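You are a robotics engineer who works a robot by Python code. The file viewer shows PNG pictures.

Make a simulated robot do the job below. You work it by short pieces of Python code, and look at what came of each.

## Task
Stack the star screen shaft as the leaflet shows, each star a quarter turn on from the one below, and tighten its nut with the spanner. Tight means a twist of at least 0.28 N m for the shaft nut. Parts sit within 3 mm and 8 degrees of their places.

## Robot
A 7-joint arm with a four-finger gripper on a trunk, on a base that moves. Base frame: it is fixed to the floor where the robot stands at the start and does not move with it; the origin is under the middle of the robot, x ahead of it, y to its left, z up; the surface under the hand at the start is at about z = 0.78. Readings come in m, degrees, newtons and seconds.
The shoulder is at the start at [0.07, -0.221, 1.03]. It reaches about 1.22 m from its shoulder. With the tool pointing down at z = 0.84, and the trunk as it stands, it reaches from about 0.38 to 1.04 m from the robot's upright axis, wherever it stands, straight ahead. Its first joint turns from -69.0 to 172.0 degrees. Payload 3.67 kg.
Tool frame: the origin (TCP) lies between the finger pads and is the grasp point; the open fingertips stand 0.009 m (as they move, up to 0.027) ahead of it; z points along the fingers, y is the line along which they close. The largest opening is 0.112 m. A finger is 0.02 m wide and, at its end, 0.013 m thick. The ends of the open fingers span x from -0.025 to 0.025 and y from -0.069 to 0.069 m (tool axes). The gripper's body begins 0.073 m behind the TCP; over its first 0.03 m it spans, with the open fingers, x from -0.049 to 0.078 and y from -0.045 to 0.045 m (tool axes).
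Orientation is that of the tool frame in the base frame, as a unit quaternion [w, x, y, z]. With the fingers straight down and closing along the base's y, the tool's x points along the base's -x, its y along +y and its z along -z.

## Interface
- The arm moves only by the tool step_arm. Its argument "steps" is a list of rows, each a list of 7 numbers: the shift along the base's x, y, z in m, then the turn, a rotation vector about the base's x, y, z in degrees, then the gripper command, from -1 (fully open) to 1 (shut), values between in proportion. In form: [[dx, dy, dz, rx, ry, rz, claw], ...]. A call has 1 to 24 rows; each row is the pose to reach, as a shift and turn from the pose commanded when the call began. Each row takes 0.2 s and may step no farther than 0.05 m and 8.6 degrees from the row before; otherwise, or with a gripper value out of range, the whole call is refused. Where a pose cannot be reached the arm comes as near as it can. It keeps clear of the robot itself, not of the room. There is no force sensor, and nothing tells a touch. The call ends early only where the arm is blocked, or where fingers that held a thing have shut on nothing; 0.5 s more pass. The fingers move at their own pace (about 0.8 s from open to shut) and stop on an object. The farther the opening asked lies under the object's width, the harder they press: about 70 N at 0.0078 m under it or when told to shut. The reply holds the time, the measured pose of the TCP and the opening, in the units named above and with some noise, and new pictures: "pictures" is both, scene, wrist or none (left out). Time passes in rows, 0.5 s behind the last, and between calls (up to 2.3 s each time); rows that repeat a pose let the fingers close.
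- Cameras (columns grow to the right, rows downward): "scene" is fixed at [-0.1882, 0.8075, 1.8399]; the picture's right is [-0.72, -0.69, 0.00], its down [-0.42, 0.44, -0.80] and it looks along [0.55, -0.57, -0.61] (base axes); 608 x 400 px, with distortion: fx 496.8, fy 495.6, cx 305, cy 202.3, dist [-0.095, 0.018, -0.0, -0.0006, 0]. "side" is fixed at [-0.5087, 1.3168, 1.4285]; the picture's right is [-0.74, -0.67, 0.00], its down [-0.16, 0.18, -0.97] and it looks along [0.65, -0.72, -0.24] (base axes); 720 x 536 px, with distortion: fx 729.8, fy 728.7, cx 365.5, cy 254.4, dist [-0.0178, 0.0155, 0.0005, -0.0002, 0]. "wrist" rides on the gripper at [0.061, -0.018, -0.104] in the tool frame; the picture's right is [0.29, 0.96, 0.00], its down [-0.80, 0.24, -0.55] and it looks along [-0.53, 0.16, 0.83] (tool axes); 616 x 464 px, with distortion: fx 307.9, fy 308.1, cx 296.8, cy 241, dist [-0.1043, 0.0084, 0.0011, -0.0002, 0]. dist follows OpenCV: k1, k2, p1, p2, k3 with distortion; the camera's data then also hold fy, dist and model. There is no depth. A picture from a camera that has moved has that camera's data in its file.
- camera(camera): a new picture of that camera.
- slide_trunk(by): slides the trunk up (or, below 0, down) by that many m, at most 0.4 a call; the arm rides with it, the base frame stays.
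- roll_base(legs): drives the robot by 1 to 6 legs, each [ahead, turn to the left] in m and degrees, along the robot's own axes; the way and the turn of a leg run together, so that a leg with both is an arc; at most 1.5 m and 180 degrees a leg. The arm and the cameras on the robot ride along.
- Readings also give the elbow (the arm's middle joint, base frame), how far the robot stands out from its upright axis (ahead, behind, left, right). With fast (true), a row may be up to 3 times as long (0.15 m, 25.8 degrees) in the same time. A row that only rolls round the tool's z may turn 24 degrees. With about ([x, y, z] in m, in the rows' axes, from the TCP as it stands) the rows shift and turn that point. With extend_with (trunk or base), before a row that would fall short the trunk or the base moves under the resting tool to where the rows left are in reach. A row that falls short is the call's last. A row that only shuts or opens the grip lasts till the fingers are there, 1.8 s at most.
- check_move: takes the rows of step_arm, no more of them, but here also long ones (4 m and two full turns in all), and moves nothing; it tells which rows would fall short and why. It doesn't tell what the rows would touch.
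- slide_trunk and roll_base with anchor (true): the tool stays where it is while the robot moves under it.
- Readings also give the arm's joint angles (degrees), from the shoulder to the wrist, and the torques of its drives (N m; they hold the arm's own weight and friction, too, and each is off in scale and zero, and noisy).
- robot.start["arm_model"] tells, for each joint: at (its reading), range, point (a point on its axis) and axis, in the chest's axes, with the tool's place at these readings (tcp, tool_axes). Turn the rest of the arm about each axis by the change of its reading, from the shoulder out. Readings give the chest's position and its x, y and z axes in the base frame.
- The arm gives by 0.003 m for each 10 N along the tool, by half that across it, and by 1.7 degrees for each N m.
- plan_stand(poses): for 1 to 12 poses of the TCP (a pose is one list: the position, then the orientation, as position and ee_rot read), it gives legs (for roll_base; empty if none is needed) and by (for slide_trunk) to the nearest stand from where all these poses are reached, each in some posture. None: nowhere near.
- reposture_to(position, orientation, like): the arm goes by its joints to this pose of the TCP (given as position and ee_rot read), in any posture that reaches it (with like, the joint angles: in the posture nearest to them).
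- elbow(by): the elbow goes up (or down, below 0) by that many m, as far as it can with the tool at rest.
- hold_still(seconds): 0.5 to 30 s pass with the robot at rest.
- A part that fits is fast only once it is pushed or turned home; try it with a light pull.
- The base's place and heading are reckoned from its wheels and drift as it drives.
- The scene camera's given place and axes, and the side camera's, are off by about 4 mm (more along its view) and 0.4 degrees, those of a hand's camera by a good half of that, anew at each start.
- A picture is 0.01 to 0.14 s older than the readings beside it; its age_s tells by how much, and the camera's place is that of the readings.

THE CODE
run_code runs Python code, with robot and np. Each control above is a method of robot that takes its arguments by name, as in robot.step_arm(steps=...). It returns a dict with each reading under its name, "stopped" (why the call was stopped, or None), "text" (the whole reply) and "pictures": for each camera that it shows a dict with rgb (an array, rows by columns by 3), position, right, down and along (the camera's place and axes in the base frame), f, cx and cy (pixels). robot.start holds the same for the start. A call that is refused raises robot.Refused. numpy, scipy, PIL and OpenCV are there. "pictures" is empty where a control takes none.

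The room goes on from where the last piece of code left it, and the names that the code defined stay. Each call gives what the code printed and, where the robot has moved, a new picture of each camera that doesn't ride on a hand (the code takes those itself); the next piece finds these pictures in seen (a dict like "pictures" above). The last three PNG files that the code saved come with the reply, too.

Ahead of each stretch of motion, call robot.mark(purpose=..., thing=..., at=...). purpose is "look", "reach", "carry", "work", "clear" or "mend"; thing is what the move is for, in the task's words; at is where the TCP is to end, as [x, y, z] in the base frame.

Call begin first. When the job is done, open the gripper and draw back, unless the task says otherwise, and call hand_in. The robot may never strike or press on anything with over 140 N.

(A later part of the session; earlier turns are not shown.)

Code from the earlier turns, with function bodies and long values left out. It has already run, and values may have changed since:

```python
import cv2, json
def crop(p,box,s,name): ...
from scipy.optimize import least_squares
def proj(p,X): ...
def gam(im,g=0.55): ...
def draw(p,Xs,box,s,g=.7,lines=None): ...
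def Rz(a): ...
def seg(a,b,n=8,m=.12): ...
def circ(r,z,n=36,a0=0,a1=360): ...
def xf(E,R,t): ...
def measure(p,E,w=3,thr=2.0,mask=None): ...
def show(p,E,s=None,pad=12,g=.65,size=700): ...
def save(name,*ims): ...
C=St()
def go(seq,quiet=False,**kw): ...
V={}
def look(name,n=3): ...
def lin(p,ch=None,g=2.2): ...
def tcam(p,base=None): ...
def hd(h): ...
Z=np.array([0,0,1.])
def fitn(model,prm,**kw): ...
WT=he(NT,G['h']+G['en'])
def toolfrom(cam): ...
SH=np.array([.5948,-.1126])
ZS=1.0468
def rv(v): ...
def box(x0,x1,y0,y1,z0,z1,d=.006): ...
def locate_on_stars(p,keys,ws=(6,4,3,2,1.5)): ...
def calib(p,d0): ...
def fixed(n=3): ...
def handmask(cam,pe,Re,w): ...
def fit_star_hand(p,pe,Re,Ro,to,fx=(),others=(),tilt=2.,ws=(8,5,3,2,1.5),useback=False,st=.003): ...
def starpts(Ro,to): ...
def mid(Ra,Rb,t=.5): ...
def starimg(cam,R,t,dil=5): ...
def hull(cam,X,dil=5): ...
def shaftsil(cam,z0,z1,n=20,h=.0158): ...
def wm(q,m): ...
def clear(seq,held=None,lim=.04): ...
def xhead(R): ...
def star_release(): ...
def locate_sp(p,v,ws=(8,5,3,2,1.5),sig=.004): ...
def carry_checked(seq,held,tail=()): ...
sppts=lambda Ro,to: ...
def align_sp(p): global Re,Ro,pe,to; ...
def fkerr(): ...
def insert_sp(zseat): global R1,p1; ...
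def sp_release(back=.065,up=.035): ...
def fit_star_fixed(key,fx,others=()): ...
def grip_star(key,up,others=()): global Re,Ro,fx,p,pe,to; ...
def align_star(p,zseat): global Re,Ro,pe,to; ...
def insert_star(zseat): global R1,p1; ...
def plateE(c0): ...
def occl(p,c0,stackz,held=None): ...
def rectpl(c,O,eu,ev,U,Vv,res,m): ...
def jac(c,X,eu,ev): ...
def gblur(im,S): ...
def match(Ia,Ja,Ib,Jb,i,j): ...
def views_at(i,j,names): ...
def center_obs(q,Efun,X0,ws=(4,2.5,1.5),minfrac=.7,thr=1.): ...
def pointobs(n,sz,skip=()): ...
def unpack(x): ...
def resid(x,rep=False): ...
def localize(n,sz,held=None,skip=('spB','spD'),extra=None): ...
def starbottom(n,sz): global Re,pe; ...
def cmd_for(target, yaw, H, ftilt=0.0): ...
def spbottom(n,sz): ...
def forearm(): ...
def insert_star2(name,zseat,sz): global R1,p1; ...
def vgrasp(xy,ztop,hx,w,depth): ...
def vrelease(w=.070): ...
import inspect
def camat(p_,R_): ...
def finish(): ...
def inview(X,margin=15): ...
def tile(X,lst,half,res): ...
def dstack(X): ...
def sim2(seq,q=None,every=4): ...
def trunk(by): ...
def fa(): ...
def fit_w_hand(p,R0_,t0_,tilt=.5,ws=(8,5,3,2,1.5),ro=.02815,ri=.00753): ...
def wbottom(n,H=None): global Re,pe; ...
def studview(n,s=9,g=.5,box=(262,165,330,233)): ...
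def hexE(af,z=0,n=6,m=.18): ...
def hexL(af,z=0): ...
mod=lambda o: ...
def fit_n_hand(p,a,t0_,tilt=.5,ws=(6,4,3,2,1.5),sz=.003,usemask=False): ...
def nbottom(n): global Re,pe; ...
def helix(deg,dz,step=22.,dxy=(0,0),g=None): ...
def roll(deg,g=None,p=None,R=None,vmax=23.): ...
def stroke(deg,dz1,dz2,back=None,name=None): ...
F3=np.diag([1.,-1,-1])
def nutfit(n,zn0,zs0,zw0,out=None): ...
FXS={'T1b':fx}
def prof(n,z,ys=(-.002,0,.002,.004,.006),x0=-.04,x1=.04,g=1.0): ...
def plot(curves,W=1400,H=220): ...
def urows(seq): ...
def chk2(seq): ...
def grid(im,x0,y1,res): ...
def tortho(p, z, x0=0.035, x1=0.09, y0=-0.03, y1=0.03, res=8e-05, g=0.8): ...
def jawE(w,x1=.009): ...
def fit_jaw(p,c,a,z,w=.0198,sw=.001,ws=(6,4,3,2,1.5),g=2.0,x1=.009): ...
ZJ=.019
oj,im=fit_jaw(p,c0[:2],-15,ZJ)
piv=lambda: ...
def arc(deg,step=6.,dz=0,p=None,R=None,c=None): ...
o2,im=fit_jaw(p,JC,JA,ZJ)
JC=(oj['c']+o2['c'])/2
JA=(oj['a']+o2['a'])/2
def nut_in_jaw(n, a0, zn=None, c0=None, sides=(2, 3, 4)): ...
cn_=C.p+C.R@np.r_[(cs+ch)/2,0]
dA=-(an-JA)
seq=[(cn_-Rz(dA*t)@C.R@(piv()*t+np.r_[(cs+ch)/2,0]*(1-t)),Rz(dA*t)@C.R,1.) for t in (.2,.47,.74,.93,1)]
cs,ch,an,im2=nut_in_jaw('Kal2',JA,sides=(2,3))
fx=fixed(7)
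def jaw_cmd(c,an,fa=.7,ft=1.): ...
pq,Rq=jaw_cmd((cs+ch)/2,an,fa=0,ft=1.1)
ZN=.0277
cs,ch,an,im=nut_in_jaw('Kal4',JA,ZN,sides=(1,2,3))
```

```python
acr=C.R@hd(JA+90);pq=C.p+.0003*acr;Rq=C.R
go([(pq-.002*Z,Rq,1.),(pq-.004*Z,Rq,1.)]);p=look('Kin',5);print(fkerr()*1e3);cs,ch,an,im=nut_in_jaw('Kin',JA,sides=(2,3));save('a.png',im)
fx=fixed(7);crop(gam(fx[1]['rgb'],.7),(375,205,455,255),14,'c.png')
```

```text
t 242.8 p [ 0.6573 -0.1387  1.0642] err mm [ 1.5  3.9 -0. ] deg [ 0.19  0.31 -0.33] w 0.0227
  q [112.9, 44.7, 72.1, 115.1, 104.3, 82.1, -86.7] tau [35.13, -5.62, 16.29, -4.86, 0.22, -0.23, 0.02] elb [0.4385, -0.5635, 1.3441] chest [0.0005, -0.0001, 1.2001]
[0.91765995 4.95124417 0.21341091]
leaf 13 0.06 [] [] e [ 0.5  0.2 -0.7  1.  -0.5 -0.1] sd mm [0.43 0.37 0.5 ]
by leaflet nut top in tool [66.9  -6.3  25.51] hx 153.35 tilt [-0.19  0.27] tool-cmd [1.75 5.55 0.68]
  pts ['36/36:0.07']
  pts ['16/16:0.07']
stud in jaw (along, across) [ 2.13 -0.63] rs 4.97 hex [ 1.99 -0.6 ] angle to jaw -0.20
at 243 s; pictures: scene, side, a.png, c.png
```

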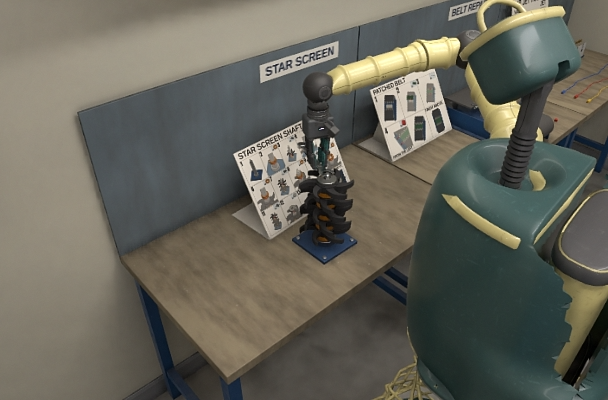

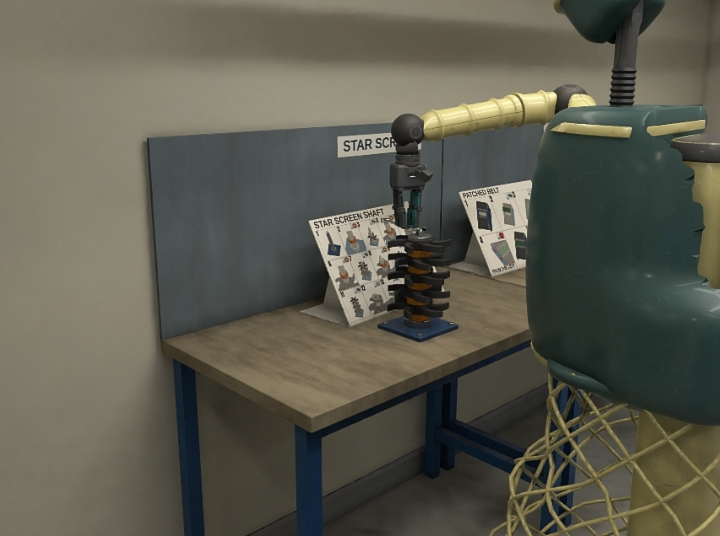

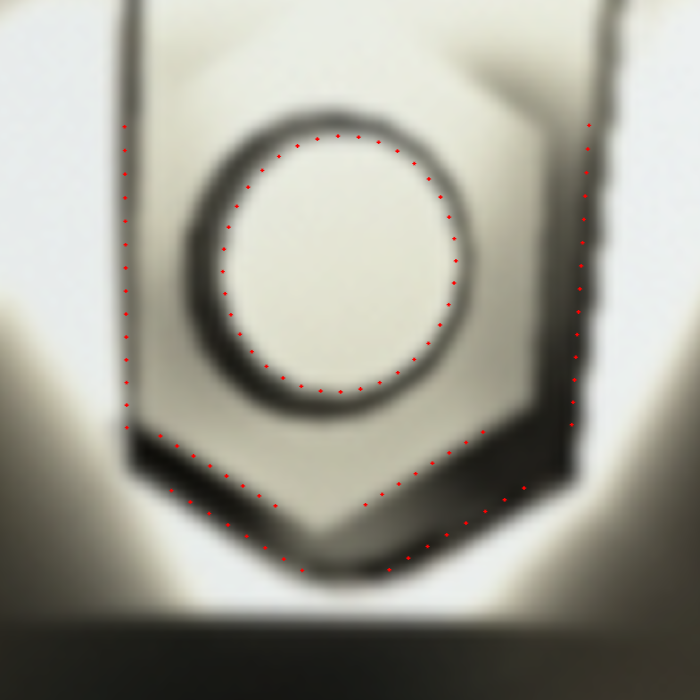

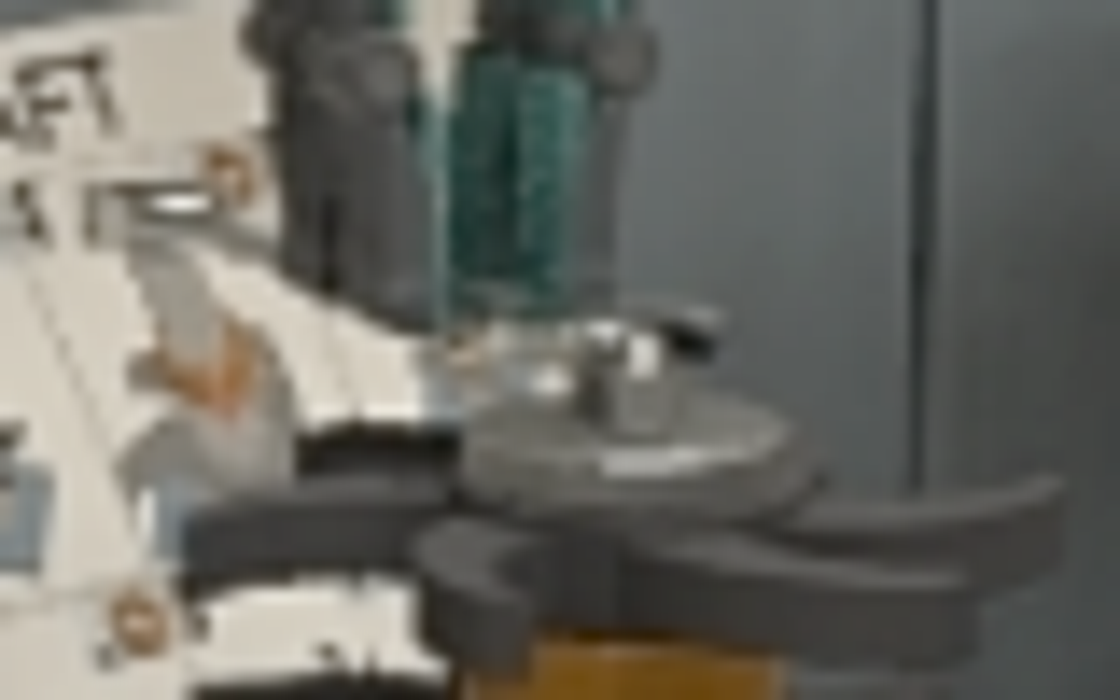

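```python
from scipy.ndimage import gaussian_filter
PV=np.array([.025,0,.023])
def kT(x):
    R_=rv(np.array(x[:3]));return R_,PV-R_@PV+np.array(x[3:6])*1e-3
def kpose(n,ref='Kal4',x0=np.zeros(6)):
    xs,ys=np.meshgrid(np.r_[np.arange(-.076,-.016,.0004),np.arange(.008,.028,.0004)],np.arange(-.0048,.0045,.0004));X=np.c_[xs.ravel(),ys.ravel(),np.full(xs.size,.0205)]
    def hp(n_):
        g_=np.log(V[n_]['f32'].mean(2)+10);return (gaussian_filter(g_,.6)-gaussian_filter(g_,2.)).astype(np.float32)
    from scipy.ndimage import map_coordinates
    A_,B_=hp(ref),hp(n);sm=lambda I,X:map_coordinates(I,proj(WT,X)[:,::-1].T,order=1);a=sm(A_,X);a=(a-a.mean())/a.std()
    def f(x):
        R_,t_=kT(x);b=sm(B_,X@R_.T+t_);b=(b-b.mean())/b.std();return np.r_[(a-b)*.5,x/[.5,10,2,1,.2,.15]]
    st_=min([np.array(x0)+[0,d_,0,0,0,0] for d_ in np.arange(-6,6.1,.3)],key=lambda x:(f(x)**2).sum())
    o=least_squares(f,st_+1e-3,diff_step=None,x_scale=1,jac=lambda x:np.array([(f(x+.02*e)-f(x-.02*e))/.04 for e in np.eye(6)]).T)
    print(n,'spanner turn deg',o.x[:3].round(2),'shift mm',o.x[3:].round(2),'ncc %.2f'%(1-2*np.mean(o.fun[:-6]**2)));return o.x
for n in ('Kg','Kal2','Kin'): kx=kpose(n)
R_,t_=kT(kx);print(R_@np.r_[JC,ZJ]+t_,np.r_[JC,ZJ])
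L=[np.array([[.012,-.00971,0],[-.0056,-.00971,0],[-.0112,0,0],[-.0056,.00971,0],[.012,.00971,0]])@Rz(JA).T+np.r_[JC,ZJ]]
save('a.png',draw(tcam(V['Kal4']),L,np.array([295,0,380,90]),8,1.5),draw(tcam(V['Kin']),[L[0]@R_.T+t_],np.array([295,0,380,90]),8,1.5))
```

```text
Kg spanner turn deg [ 0.14 -0.84  0.01] shift mm [ 0.08 -0.02 -0.03] ncc 0.95
Kal2 spanner turn deg [-0.   -0.04  0.  ] shift mm [-0.  0.  0.] ncc 1.00
Kin spanner turn deg [-0.12  3.73  0.25] shift mm [-0.11  0.01 -0.02] ncc 0.98
[ 0.06562738 -0.00404666  0.01632494] [ 0.06606214 -0.00422132  0.019     ]
at 243 s; pictures: a.png
```

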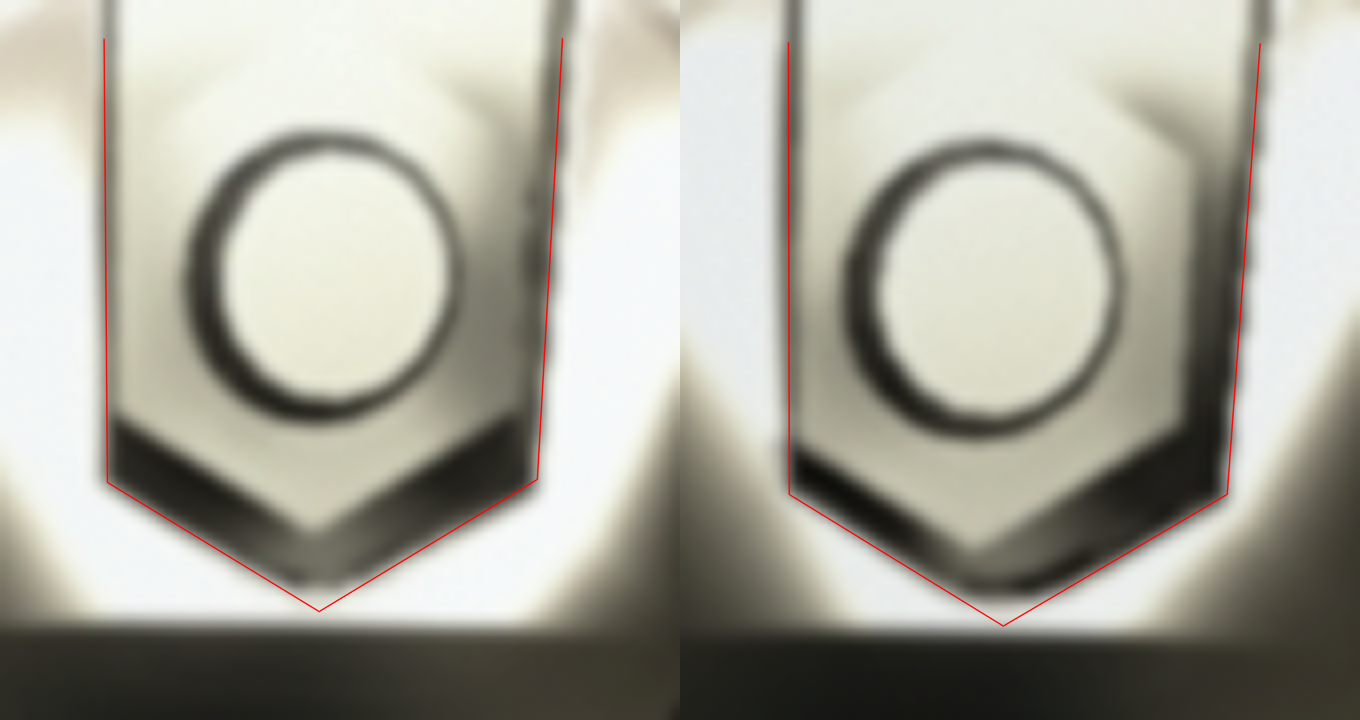

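```python
JC0,JA0,ZJ0=JC.copy(),JA,ZJ
def upd(n):
    global JC,JA,ZJ,kx
    kx=kpose(n,x0=kx*[0,1,0,0,0,0]);R_,t_=kT(kx);c=R_@np.r_[JC0,ZJ0]+t_;JC,ZJ,JA=c[:2],c[2],JA0+kx[2]
acr=C.R@hd(JA+90);pq=C.p-.0011*acr-.0002*Z
go([(pq,C.R,1.)]);p=look('Kin2',5);print(fkerr()*1e3);upd('Kin2');cs,ch,an,im=nut_in_jaw('Kin2',JA,.0242,sides=(2,3));save('a.png',im)
```

```text
t 243.1 p [ 0.6557 -0.1385  1.0649] err mm [0.1 5.2 0.9] deg [ 0.28  0.17 -0.33] w 0.0227
  q [113.0, 44.9, 72.1, 115.2, 104.2, 82.0, -86.7] tau [34.53, -7.43, 16.84, -5.29, 0.0, -0.44, 0.17] elb [0.436, -0.5647, 1.3471] chest [0.0004, -0.0001, 1.2001]
[1.16492468 4.82885809 1.33868371]
Kin2 spanner turn deg [-0.24  4.43  0.3 ] shift mm [-0.17 -0.01 -0.02] ncc 0.98
  pts ['36/36:0.06']
  pts ['16/16:0.04']
stud in jaw (along, across) [ 2.66 -0.23] rs 4.93 hex [ 2.61 -0.2 ] angle to jaw -0.55
at 243 s; pictures: scene, side, a.png
```

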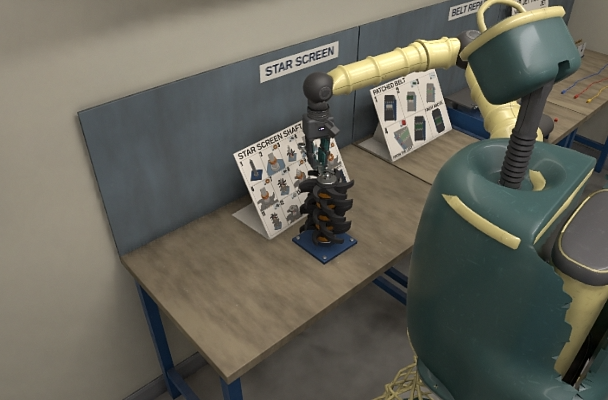

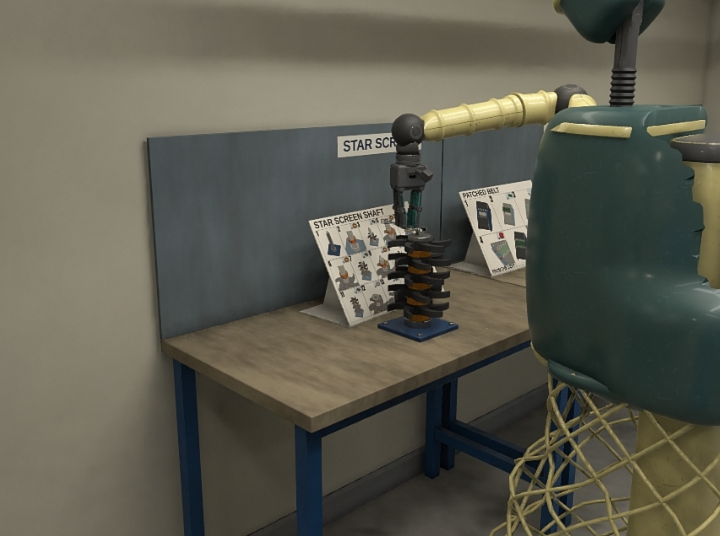

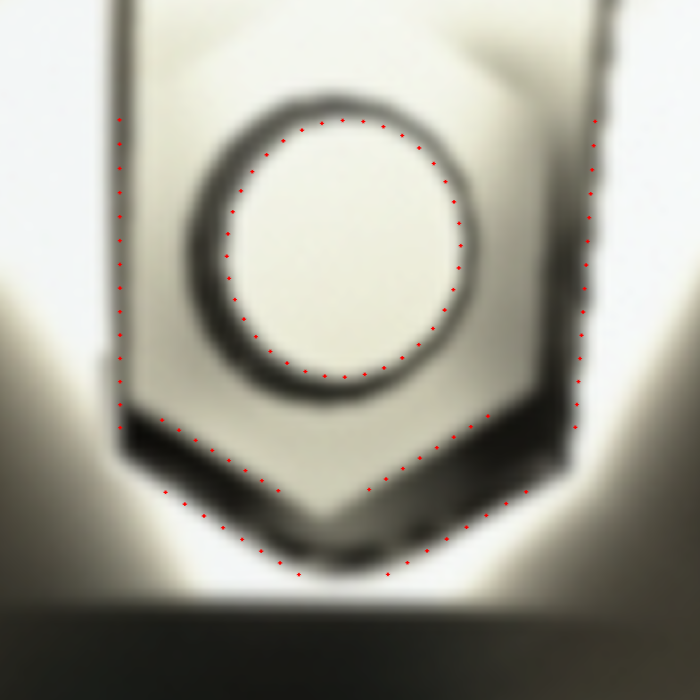

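```python
pq=C.p-.0005*acr
go([(pq,C.R,1.)]);p=look('Kin3',5);print(fkerr()*1e3);upd('Kin3');cs,ch,an,im=nut_in_jaw('Kin3',JA,.0241,sides=(2,3));save('a.png',im)
```

```text
t 243.6 p [ 0.6569 -0.1405  1.065 ] err mm [1.4 3.7 1. ] deg [ 0.28  0.17 -0.33] w 0.0227
  q [113.0, 45.0, 72.0, 115.3, 104.2, 82.0, -86.7] tau [34.56, -5.4, 16.65, -5.93, -0.16, -0.46, 0.1] elb [0.4341, -0.5642, 1.343] chest [0.0003, -0.0003, 1.2001]
[0.32294464 4.12323262 0.3680561 ]
Kin3 spanner turn deg [-0.26  4.45  0.3 ] shift mm [-0.18 -0.02 -0.03] ncc 0.97
  pts ['36/36:0.08']
  pts ['16/16:0.02']
stud in jaw (along, across) [2.7  1.36] rs 4.93 hex [2.67 1.32] angle to jaw -0.74
at 244 s; pictures: scene, side, a.png
```

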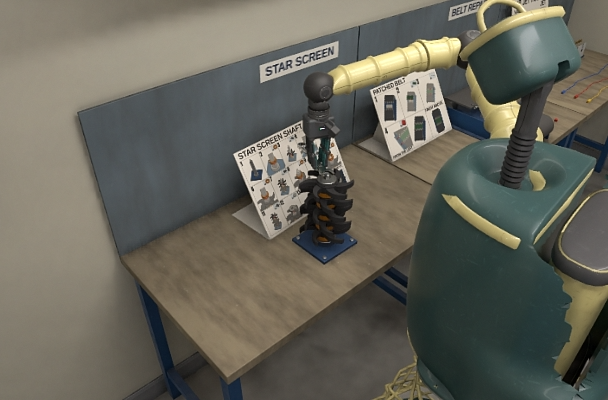

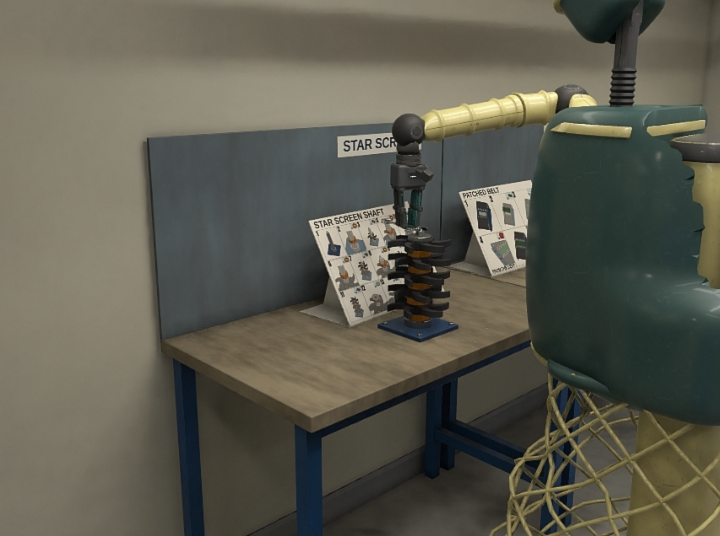

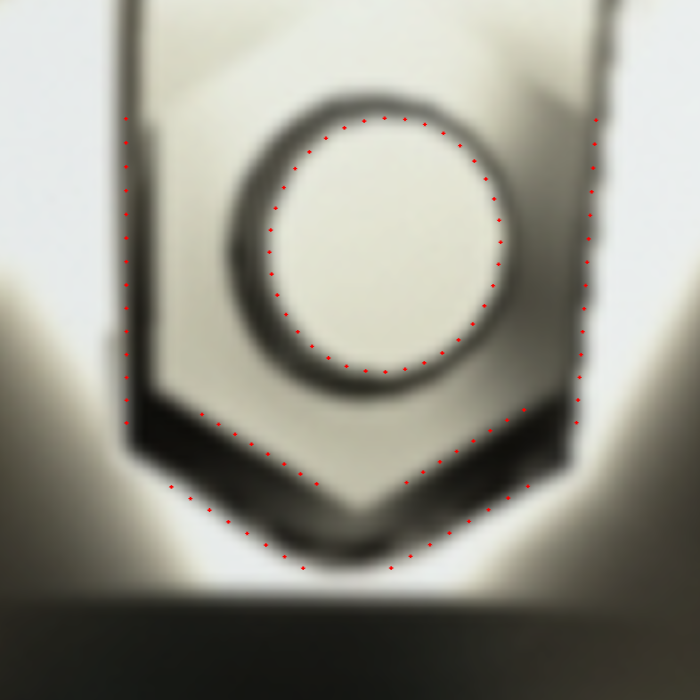

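```python
pq=C.p+.00025*acr;k0=kx[1]
go([(pq-.001*Z,C.R,1.),(pq-.002*Z,C.R,1.)]);p=look('Kin4',5);print(fkerr()*1e3);upd('Kin4');cs,ch,an,im=nut_in_jaw('Kin4',JA,.0222,sides=(2,3));ims=[im]
if kx[1]-k0<.5:
    pq=C.p.copy()
    go([(pq-.002*Z,C.R,1.),(pq-.0042*Z,C.R,1.),(pq-.0055*Z,C.R,1.)]);p=look('Kon',5);print(fkerr()*1e3);upd('Kon');cs,ch,an,im=nut_in_jaw('Kon',JA,.0167,sides=(2,3));ims.append(im)
save('a.png',*ims)
fx=fixed(7);crop(gam(fx[1]['rgb'],.7),(375,205,455,255),14,'c.png')
```

```text
t 244.5 p [ 0.6555 -0.1416  1.0632] err mm [-0.1  2.4  1.2] deg [0.14 0.09 0.03] w 0.0227
  q [112.9, 45.0, 71.9, 115.4, 104.0, 82.0, -87.1] tau [34.09, -6.9, 16.12, -5.61, 0.15, -0.01, 0.02] elb [0.436, -0.5648, 1.3441] chest [0.0003, -0.0002, 1.2002]
[-0.19594704  3.52169225  0.42063379]
Kin4 spanner turn deg [-0.3   4.59  0.31] shift mm [-0.2  -0.02 -0.02] ncc 0.97
  pts ['36/36:0.07']
  pts ['16/16:0.06']
stud in jaw (along, across) [2.6  2.17] rs 4.93 hex [2.56 2.09] angle to jaw -0.72
t 245.3 p [ 0.6555 -0.1392  1.0577] err mm [-0.1  4.8  1.2] deg [0.08 0.33 0.14] w 0.0227
  q [112.6, 44.9, 71.7, 115.4, 103.8, 81.6, -87.1] tau [33.73, -5.01, 16.23, -3.76, -0.25, -0.23, 0.07] elb [0.4377, -0.5624, 1.3402] chest [0.0002, -0.0, 1.2001]
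[-0.11820265  4.81000111  1.06798503]
Kon spanner turn deg [-0.65 10.82  0.67] shift mm [-0.35  0.01 -0.09] ncc 0.92
  pts ['36/36:0.08']
  pts ['16/16:0.05']
stud in jaw (along, across) [3.08 1.48] rs 4.90 hex [3.09 1.48] angle to jaw -0.40
at 245 s; pictures: scene, side, a.png, c.png
```

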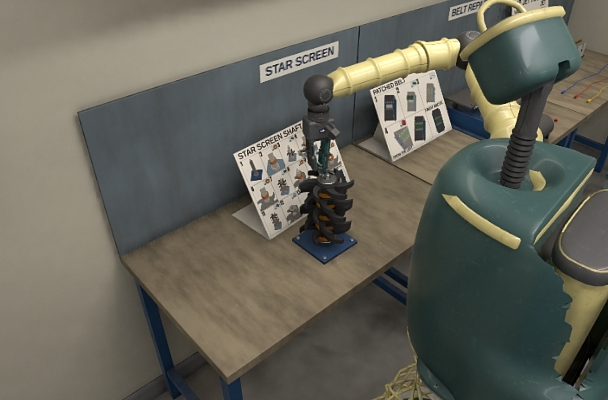

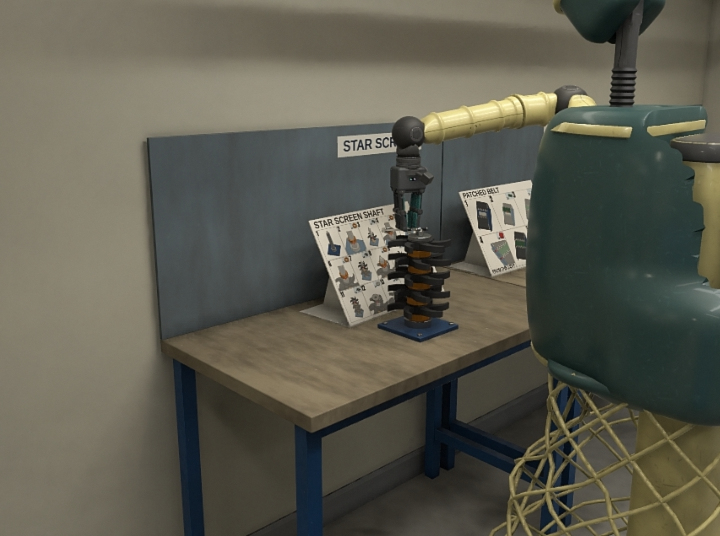

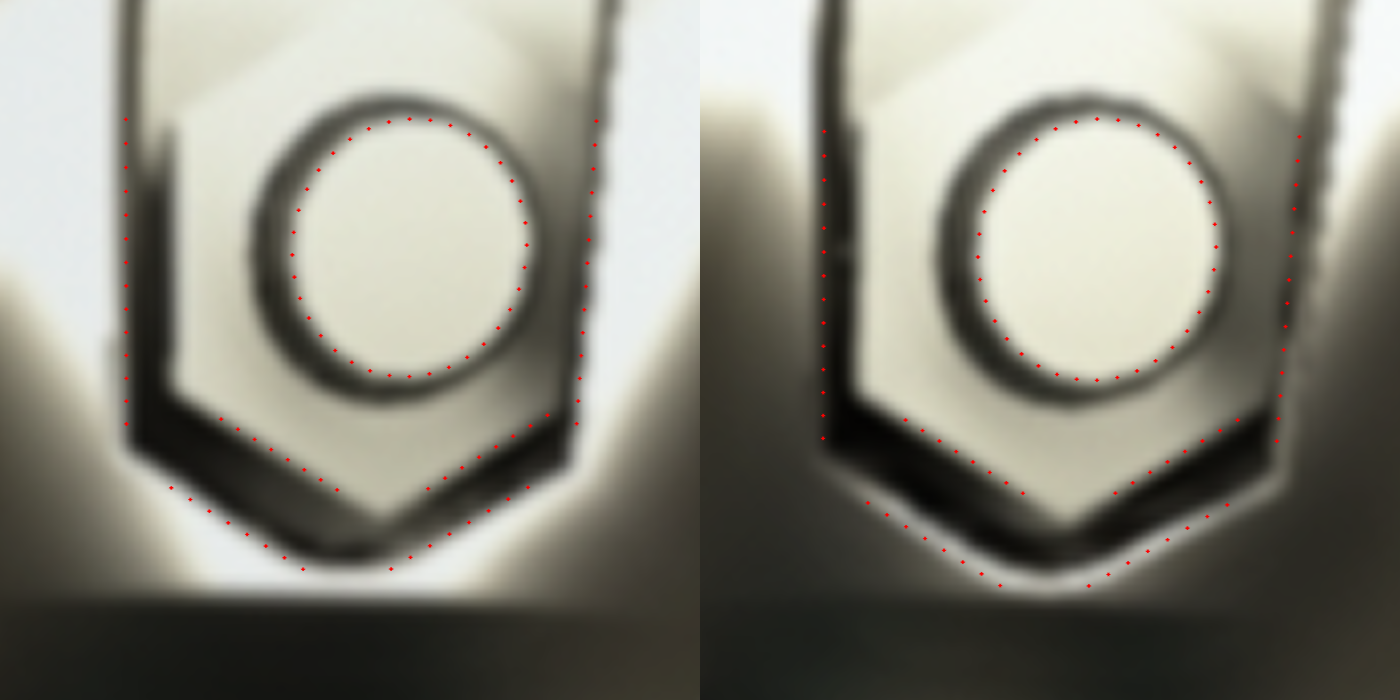

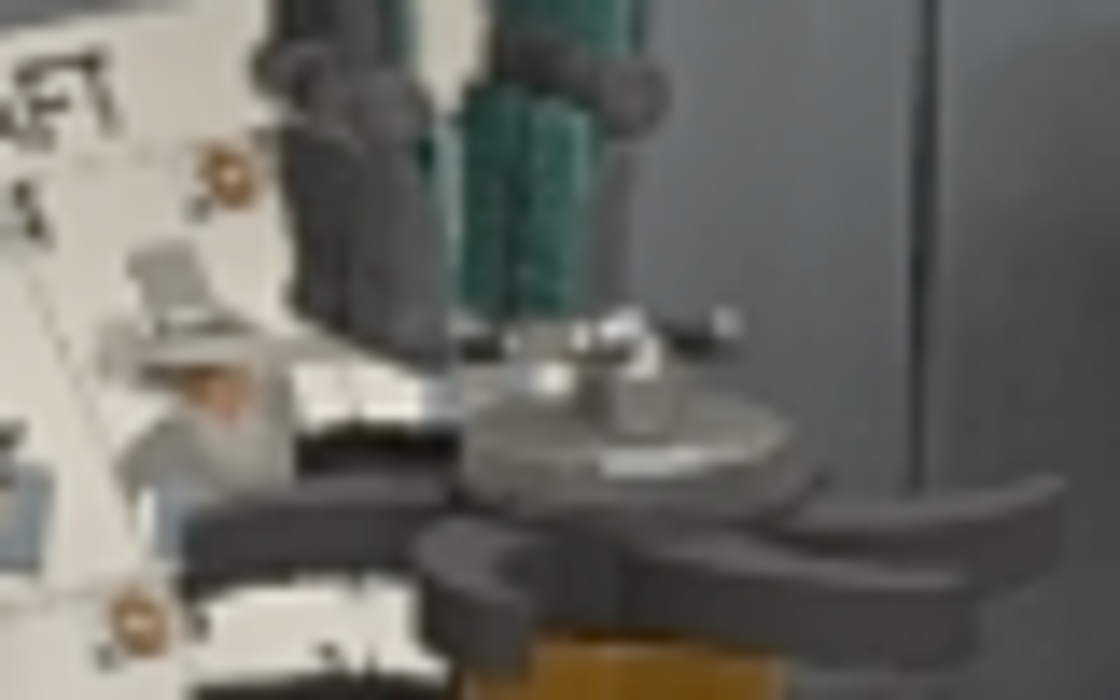

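```python
ns=['Kal4','Kin','Kin2','Kin3','Kin4','Kon']
ims=[]
for n in ns:
    im=cv2.resize(gam(V[n]['rgb'][0:150,250:420],1.2),None,fx=3,fy=3,interpolation=cv2.INTER_CUBIC);cv2.putText(im,n,(5,440),0,.7,(255,0,0));ims.append(im)
save('a.png',np.vstack([np.hstack(ims[:3]),np.hstack(ims[3:])]))
save('b.png',cv2.resize(gam(V['Kon']['rgb'],.8),None,fx=2,fy=2,interpolation=cv2.INTER_CUBIC))
fx=fixed(15);FXS['Kon']=fx
save('c.png',cv2.resize(gam(fx[1]['rgb'][215:250,395:440],.7),None,fx=16,fy=16,interpolation=cv2.INTER_CUBIC),cv2.resize(gam(fx[0]['rgb'][155:190,305:350],.7),None,fx=16,fy=16,interpolation=cv2.INTER_CUBIC))
```

```text
at 245 s; pictures: a.png, b.png, c.png
```

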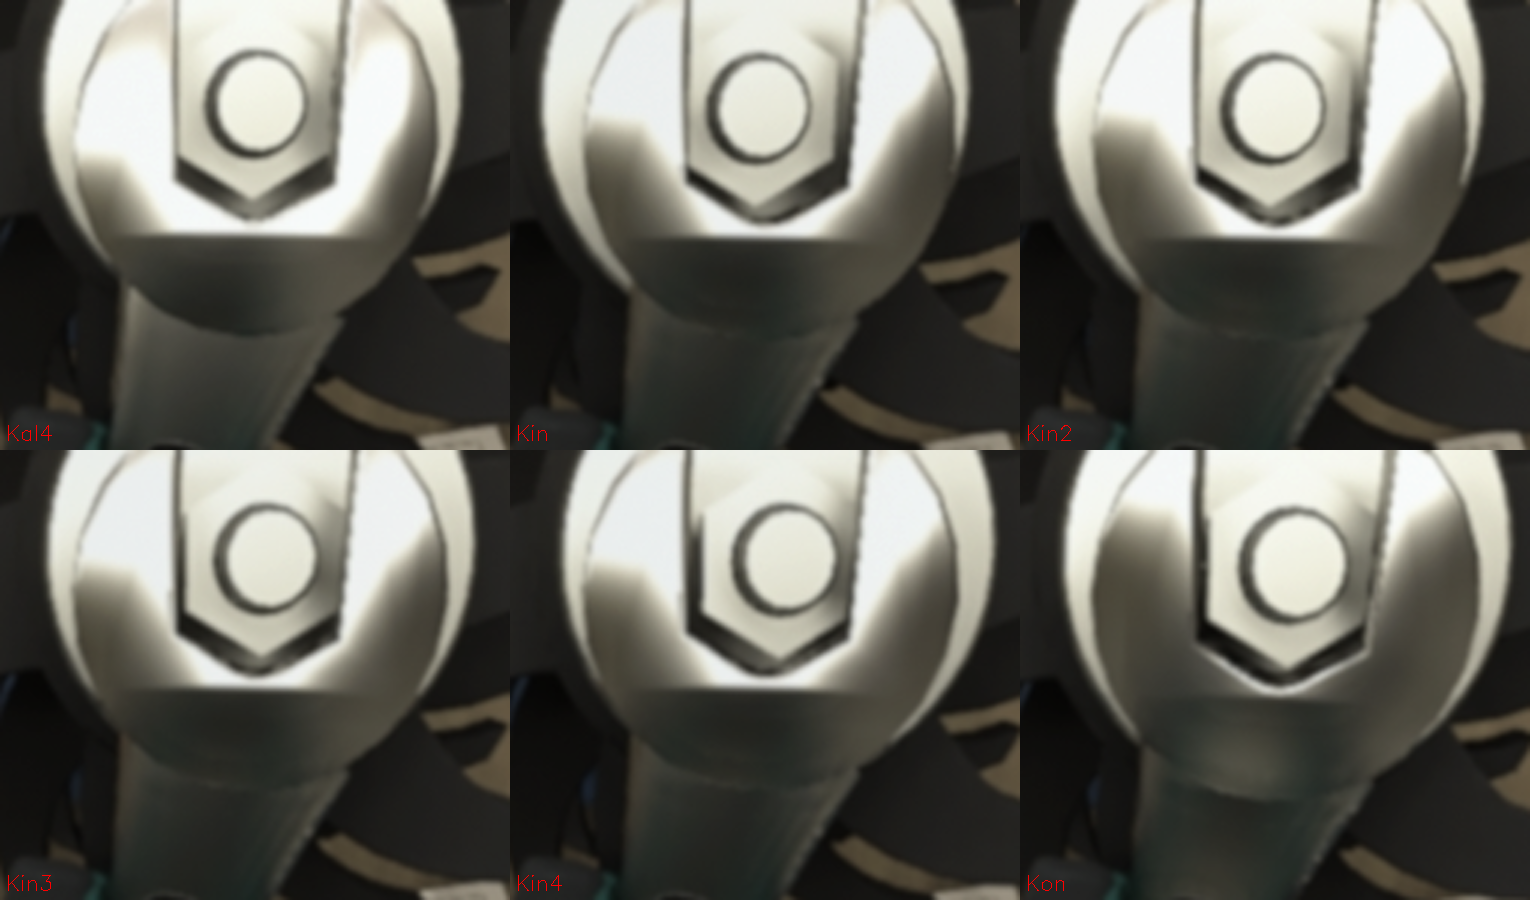

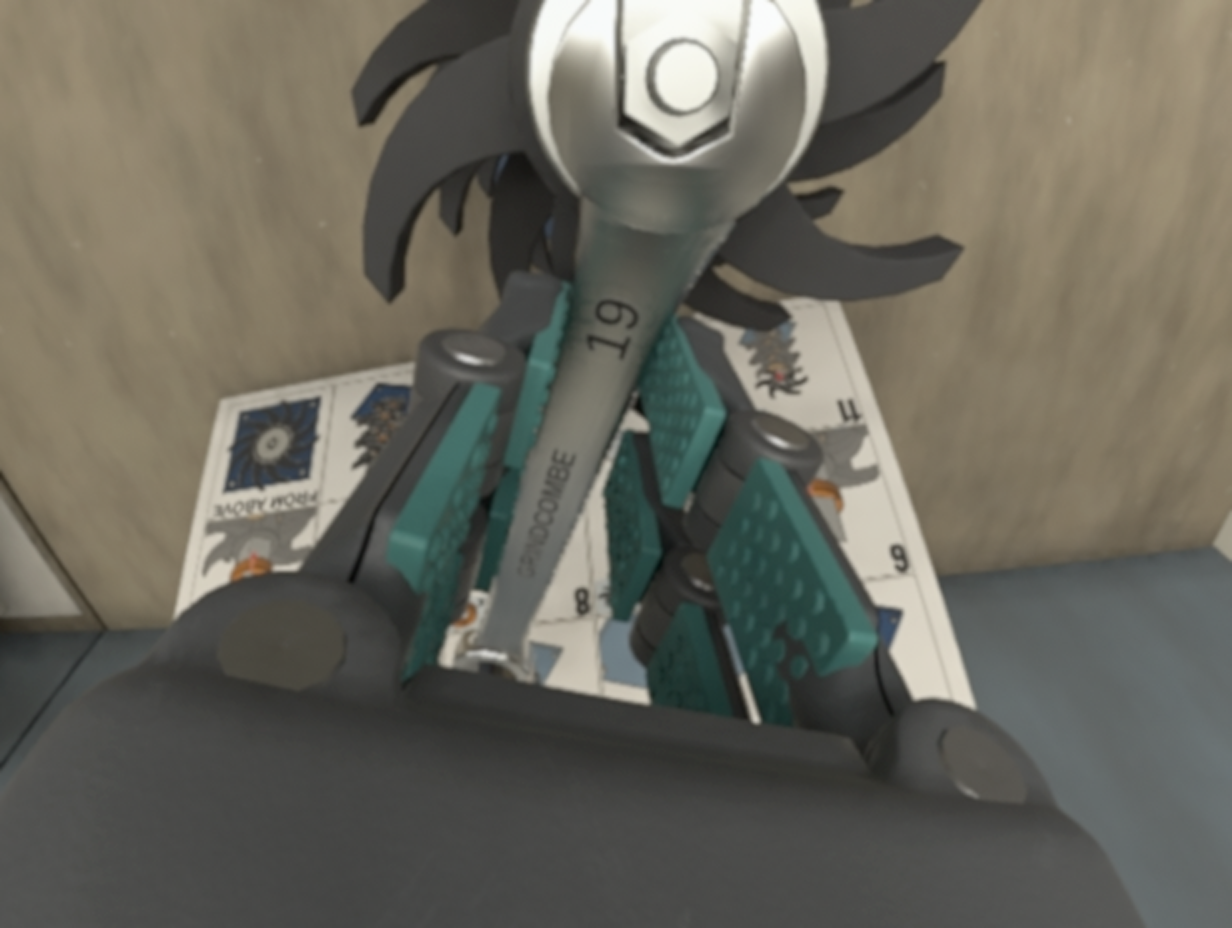

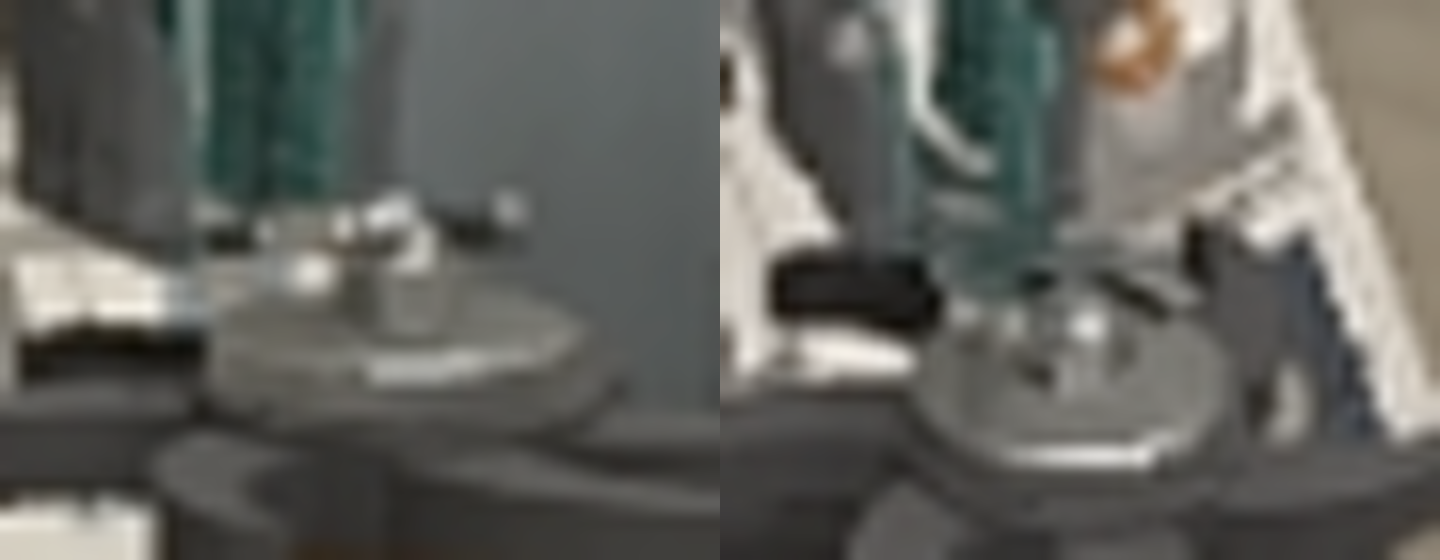

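```python
def levelcam(n,g=2.2):
    # camera in a frame with the world's axes, origin at the commanded TCP
    p=V[n];q=tcam(lin(p,None,g));q['mask']=None;R_=p['cR'];q['position']=p['cp']+R_@q['position']
    for k in ('right','down','along'): q[k]=R_@q[k]
    return q
def jaw_state(n,sides=(2,3),stud=True,aN=None,sa=3,out=True):
    global kx
    p=V[n];kx=kpose(n,x0=kx*[0,1,0,0,0,0]);R_,t_=kT(kx);q=levelcam(n)
    Rj=p['cR']@R_@Rz(JA0)@F3;tj=p['cp']+p['cR']@(R_@np.r_[JC0,ZJ0]+t_);hj=xhead(Rj)
    # washer rim: gives height and rough centre
    m=hull(q,box(-.1,-.012,-.024,.03,-.008,0,.005)@Rj.T+tj,5)|hull(q,(circ(.0222,-.003)[:,:3]+[-.002,0,0])@Rj.T+tj,5);m[:5]=True;qm=dict(q);qm['mask']=m
    mw=lambda o:[(qm,xf(circ(.0289,0,120),np.eye(3),o['t']))]
    ow=fitn(mw,dict(t=([.5932,-.1155,1.030],.003)),ws=(9,5,3,2),thr=8.,quiet=True);zn=ow['t'][2]+.0115;c=ow['t'][:2]-WOFF;E=[mw(ow)[0][1][measure(qm,mw(ow)[0][1],1.5,8.)[2]]]
    if stud:
        m1=lambda o:[(q,xf(circ(o['rs'],0,36),np.eye(3),np.r_[o['c'],zn+.0065]))]
        os_=fitn(m1,dict(c=(c,.0005),rs=(.00493,.0001)),ws=(1.5,1.2),thr=1.,quiet=True);c=os_['c'];E.append(m1(os_)[0][1])
    H=hexE(.019,0,8,.2).reshape(6,8,6)[list(sides)].reshape(-1,6);m2=lambda o:[(q,xf(H,Rz(o['a']),np.r_[o['c'],zn]))]
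    oh=fitn(m2,dict(c=(c,.0003),a=(hj if aN is None else aN,sa)),ws=(3,2,1.5),thr=1.,quiet=True);E.append(m2(oh)[0][1]);c=(c+oh['c'])/2 if stud else oh['c']
    # the two walls' inner silhouettes
    ml=lambda o:[(q,xf(seg([.006,o['l'],0],[.013,o['l'],0],10,0),Rj,tj)),(q,xf(seg([.006,o['r'],-.0065],[.013,o['r'],-.0065],10,0),Rj,tj))]
    ol=fitn(ml,dict(l=(-.0091,.001),r=(.0109,.001)),ws=(1.2,1.),thr=4.,quiet=True);E+=[x[1] for x in ml(ol)]
    e=Rj.T@(np.r_[c,zn]-tj)
    print(n,'nut top in jaw (along, across, up)',(e*1e3).round(2),'walls',round(ol['l']*1e3,2),round(ol['r']*1e3,2),'off middle %.2f'%((e[1]-(ol['l']+ol['r'])/2)*1e3),'nut angle %.2f jaw %.2f'%(oh['a'],hj),'jaw pitch/roll',np.degrees(Rj[2,:2]).round(2),'nut',(np.r_[c,zn]*1e3).round(2),'washer-nut',((ow['t'][:2]-c)*1e3).round(2))
    return dict(e=e,mid=(ol['l']+ol['r'])/2,c=np.r_[c,zn],a=oh['a'],hj=hj,Rj=Rj,tj=tj,im=show(q,np.vstack(E),pad=8,g=1.2,size=750)[:520])
WOFF=np.array([.00025,.0008]);ims=[]
for n,k in (('Kal4',0),('Kin2',4.4),('Kin4',4.5),('Kon',10.8)):
    kx=np.array([0,k,0,0,0,0.]);J=jaw_state(n);ims.append(J['im'])
save('a.png',np.vstack([np.hstack(ims[:2]),np.hstack(ims[2:])]))
```

```text
Kal4 spanner turn deg [-0.  0.  0.] shift mm [-0.  0.  0.] ncc 1.00
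  pts ['33/120:0.05']
  pts ['36/36:0.07']
  pts ['16/16:0.02']
  pts ['8/10:0.08', '3/10:0.08']
Kal4 nut top in jaw (along, across, up) [  2.62  -0.89 -12.51] walls -8.86 11.26 off middle -2.09 nut angle 172.06 jaw 171.73 jaw pitch/roll [-0. -0.] nut [ 592.1  -116.35 1036.69] washer-nut [0.1  1.01]
Kin2 spanner turn deg [-0.24  4.43  0.3 ] shift mm [-0.17 -0.01 -0.02] ncc 0.98
  pts ['30/120:0.07']
  pts ['36/36:0.04']
  pts ['16/16:0.05']
  pts ['9/10:0.14', '0/10:9.00']
Kin2 nut top in jaw (along, across, up) [  1.69   0.18 -12.02] walls -9.08 10.9 off middle -0.73 nut angle 171.86 jaw 171.48 jaw pitch/roll [ 4.15 -1.57] nut [ 592.53 -117.97 1036.3 ] washer-nut [0.1  0.97]
Kin4 spanner turn deg [-0.3   4.59  0.31] shift mm [-0.2  -0.02 -0.02] ncc 0.97
  pts ['33/120:0.06']
  pts ['36/36:0.08']
  pts ['16/16:0.03']
  pts ['9/10:0.21', '0/10:9.00']
Kin4 nut top in jaw (along, across, up) [  1.7   -2.32 -10.64] walls -9.12 10.9 off middle -3.21 nut angle 172.06 jaw 171.48 jaw pitch/roll [ 4.27 -1.68] nut [ 592.98 -115.8  1035.87] washer-nut [0.12 0.98]
Kon spanner turn deg [-0.65 10.82  0.67] shift mm [-0.35  0.01 -0.09] ncc 0.92
  pts ['35/120:0.06']
  pts ['36/36:0.08']
  pts ['16/16:0.04']
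  pts ['10/10:0.27', '7/10:1.24']
Kon nut top in jaw (along, across, up) [  1.19  -1.34 -10.24] walls -9.48 10.9 off middle -2.05 nut angle 171.48 jaw 171.40 jaw pitch/roll [10.05 -3.86] nut [ 593.57 -116.62 1035.42] washer-nut [0.16 0.99]
at 245 s; pictures: a.png
```

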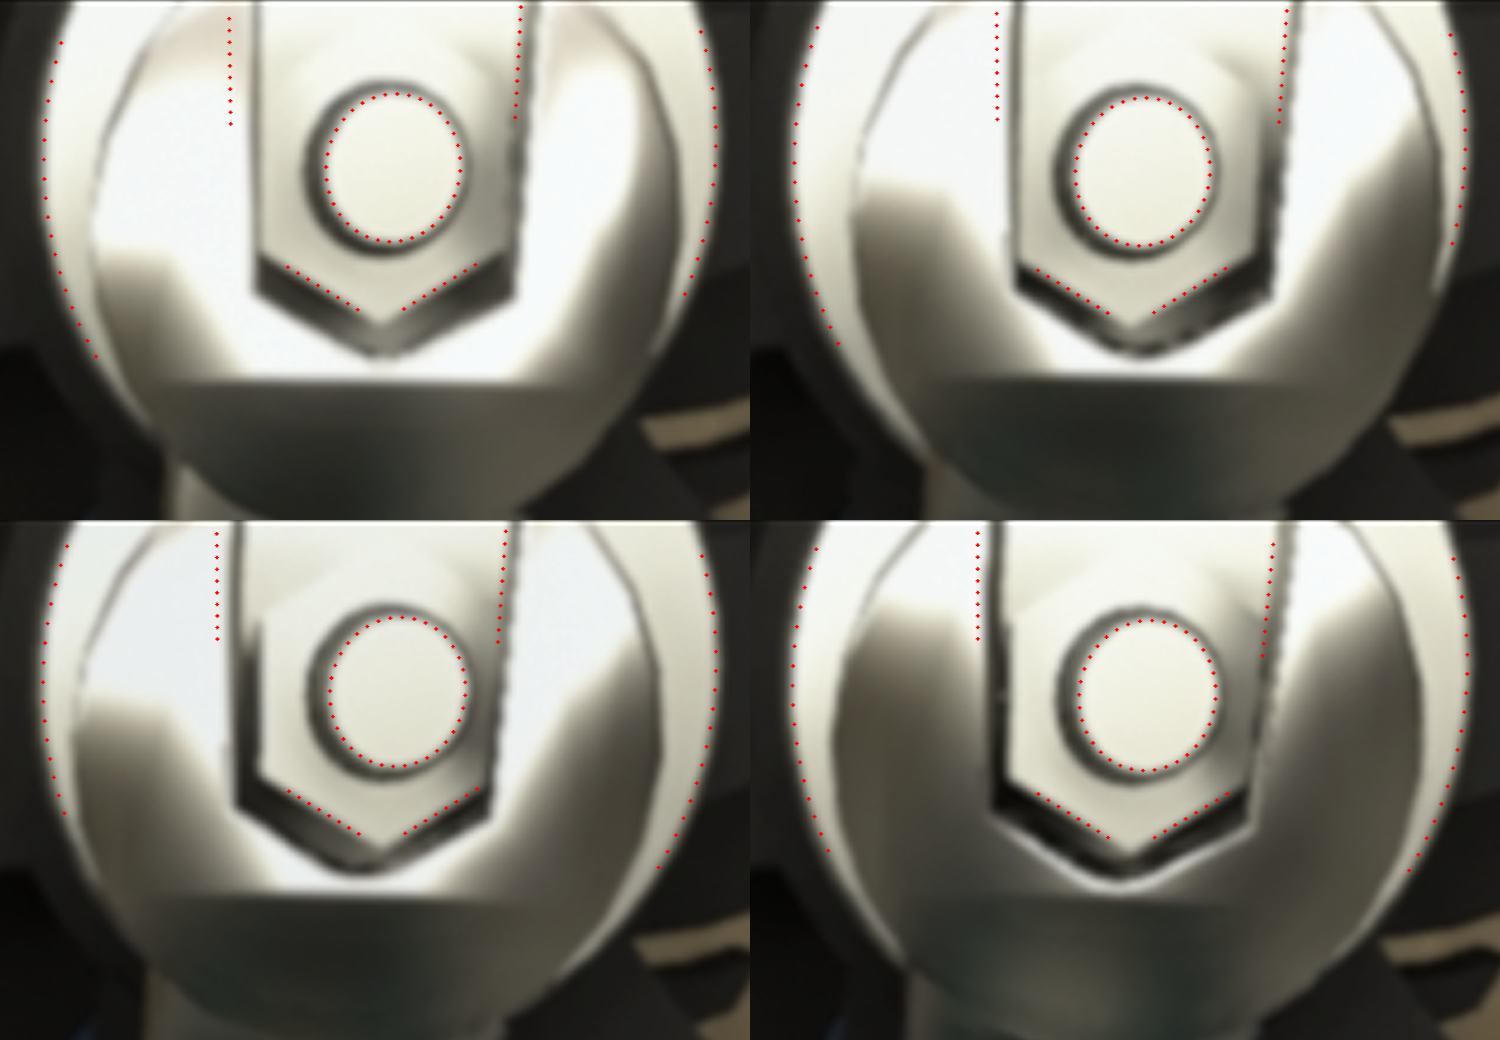

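```python
src=inspect.getsource(jaw_state).replace("circ(.0289,0,120)","circ(.028,0,120)").replace("+.0115","+.0105").replace("l=(-.0091,.001),r=(.0109,.001)","l=(.0091,.001),r=(-.0109,.001)").replace("box(-.1,-.012,-.024,.03,","box(-.1,-.012,-.03,.03,")
exec(src)
for n,k in (('Kal4',0),('Kin2',4.4),('Kin4',4.5),('Kon',10.8)):
    kx=np.array([0,k,0,0,0,0.]);J=jaw_state(n)
def hand_for(tj,hj):
    R_,t_=kT(kx);Rh=Rz(hj)@(R_@Rz(JA0)@F3).T;return tj-Rh@(R_@np.r_[JC0,ZJ0]+t_),Rh
NH=171.8;NCz=np.array([.5927,-.1166,1.0397])
tj1=NCz-.0225*hd(NH)+.0008*hd(NH+90)-.0008*Z
p1,R1=hand_for(tj1,NH);jt=R1.T@(tj1-p1);print(J['tj'],tj1,p1,xhead(R1),np.degrees(R1[2]))
seq=[]
for t,zt in ((.15,.0008),(.45,.0015),(.8,.001),(1,-.002),(1,-.0055),(1,None)):
    Rr=mid(C.R,R1,t);tj=J['tj']*(1-t)+tj1*t;tj[2]=tj1[2] if zt is None else J['tj'][2]+zt;seq.append((tj-Rr@jt,Rr,1.))
chk2(seq+arc(-200,8,0,p1+.02*hd(NH),R1,NCz))
robot.mark(purpose='mend',thing='spanner',at=[float(a) for a in p1])
go(seq);p=look('Kside',5);print(fkerr()*1e3)
save('b.png',cv2.resize(gam(p['rgb'][:150,240:430],1.),None,fx=6,fy=6,interpolation=cv2.INTER_CUBIC))
fx=fixed(9);crop(gam(fx[1]['rgb'],.7),(375,205,455,255),14,'c.png')
```

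```text
Kal4 spanner turn deg [-0.  0.  0.] shift mm [-0.  0.  0.] ncc 1.00
  pts ['33/120:0.05']
  pts ['36/36:0.07']
  pts ['16/16:0.02']
  pts ['8/10:0.04', '9/10:0.10']
Kal4 nut top in jaw (along, across, up) [ 2.68 -0.5  -8.89] walls 9.12 -11.26 off middle 0.57 nut angle 172.01 jaw 171.73 jaw pitch/roll [-0. -0.] nut [ 591.98 -116.73 1040.31] washer-nut [0.24 0.9 ]
Kin2 spanner turn deg [-0.24  4.43  0.3 ] shift mm [-0.17 -0.01 -0.02] ncc 0.98
  pts ['30/120:0.06']
  pts ['36/36:0.06']
  pts ['16/16:0.05']
  pts ['9/10:0.06', '9/10:0.16']
Kin2 nut top in jaw (along, across, up) [ 2.02  0.45 -8.53] walls 9.07 -11.16 off middle 1.50 nut angle 171.94 jaw 171.48 jaw pitch/roll [ 4.15 -1.57] nut [ 592.4  -118.32 1039.8 ] washer-nut [0.23 0.86]
Kin4 spanner turn deg [-0.3   4.59  0.31] shift mm [-0.2  -0.02 -0.02] ncc 0.97
  pts ['33/120:0.06']
  pts ['36/36:0.07']
  pts ['16/16:0.06']
  pts ['9/10:0.11', '9/10:0.24']
Kin4 nut top in jaw (along, across, up) [ 2.04 -1.99 -7.18] walls 9.02 -11.2 off middle -0.90 nut angle 172.06 jaw 171.48 jaw pitch/roll [ 4.27 -1.68] nut [ 592.83 -116.22 1039.33] washer-nut [0.26 0.87]
Kon spanner turn deg [-0.65 10.82  0.67] shift mm [-0.35  0.01 -0.09] ncc 0.92
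  pts ['35/120:0.06']
  pts ['36/36:0.08']
  pts ['16/16:0.05']
  pts ['7/10:0.13', '3/10:1.51']
Kon nut top in jaw (along, across, up) [ 1.86 -1.16 -6.99] walls 8.78 -10.9 off middle -0.10 nut angle 171.47 jaw 171.40 jaw pitch/roll [10.05 -3.86] nut [ 593.41 -117.01 1038.72] washer-nut [0.29 0.87]
[ 0.59617665 -0.11907816  1.04517888] [ 0.61485586 -0.12060097  1.0389    ] [ 0.67171051 -0.14313174  1.0620289 ] 154.65998958829988 [-10.7467438   -0.71232609 -56.27438529]
every row is in reach
t 246.9 p [ 0.6714 -0.1406  1.0629] err mm [-0.3  2.5  0.9] deg [-0.1   0.08 -0.25] w 0.0227
  q [114.2, 43.2, 70.4, 117.8, 93.7, 82.0, -82.4] tau [35.27, -6.58, 16.0, -6.38, -0.25, -0.26, 0.11] elb [0.4412, -0.5523, 1.3559] chest [0.0009, 0.0, 1.202]
[0.28594962 4.4987214  0.82216136]
at 247 s; pictures: scene, side, b.png, c.png
```

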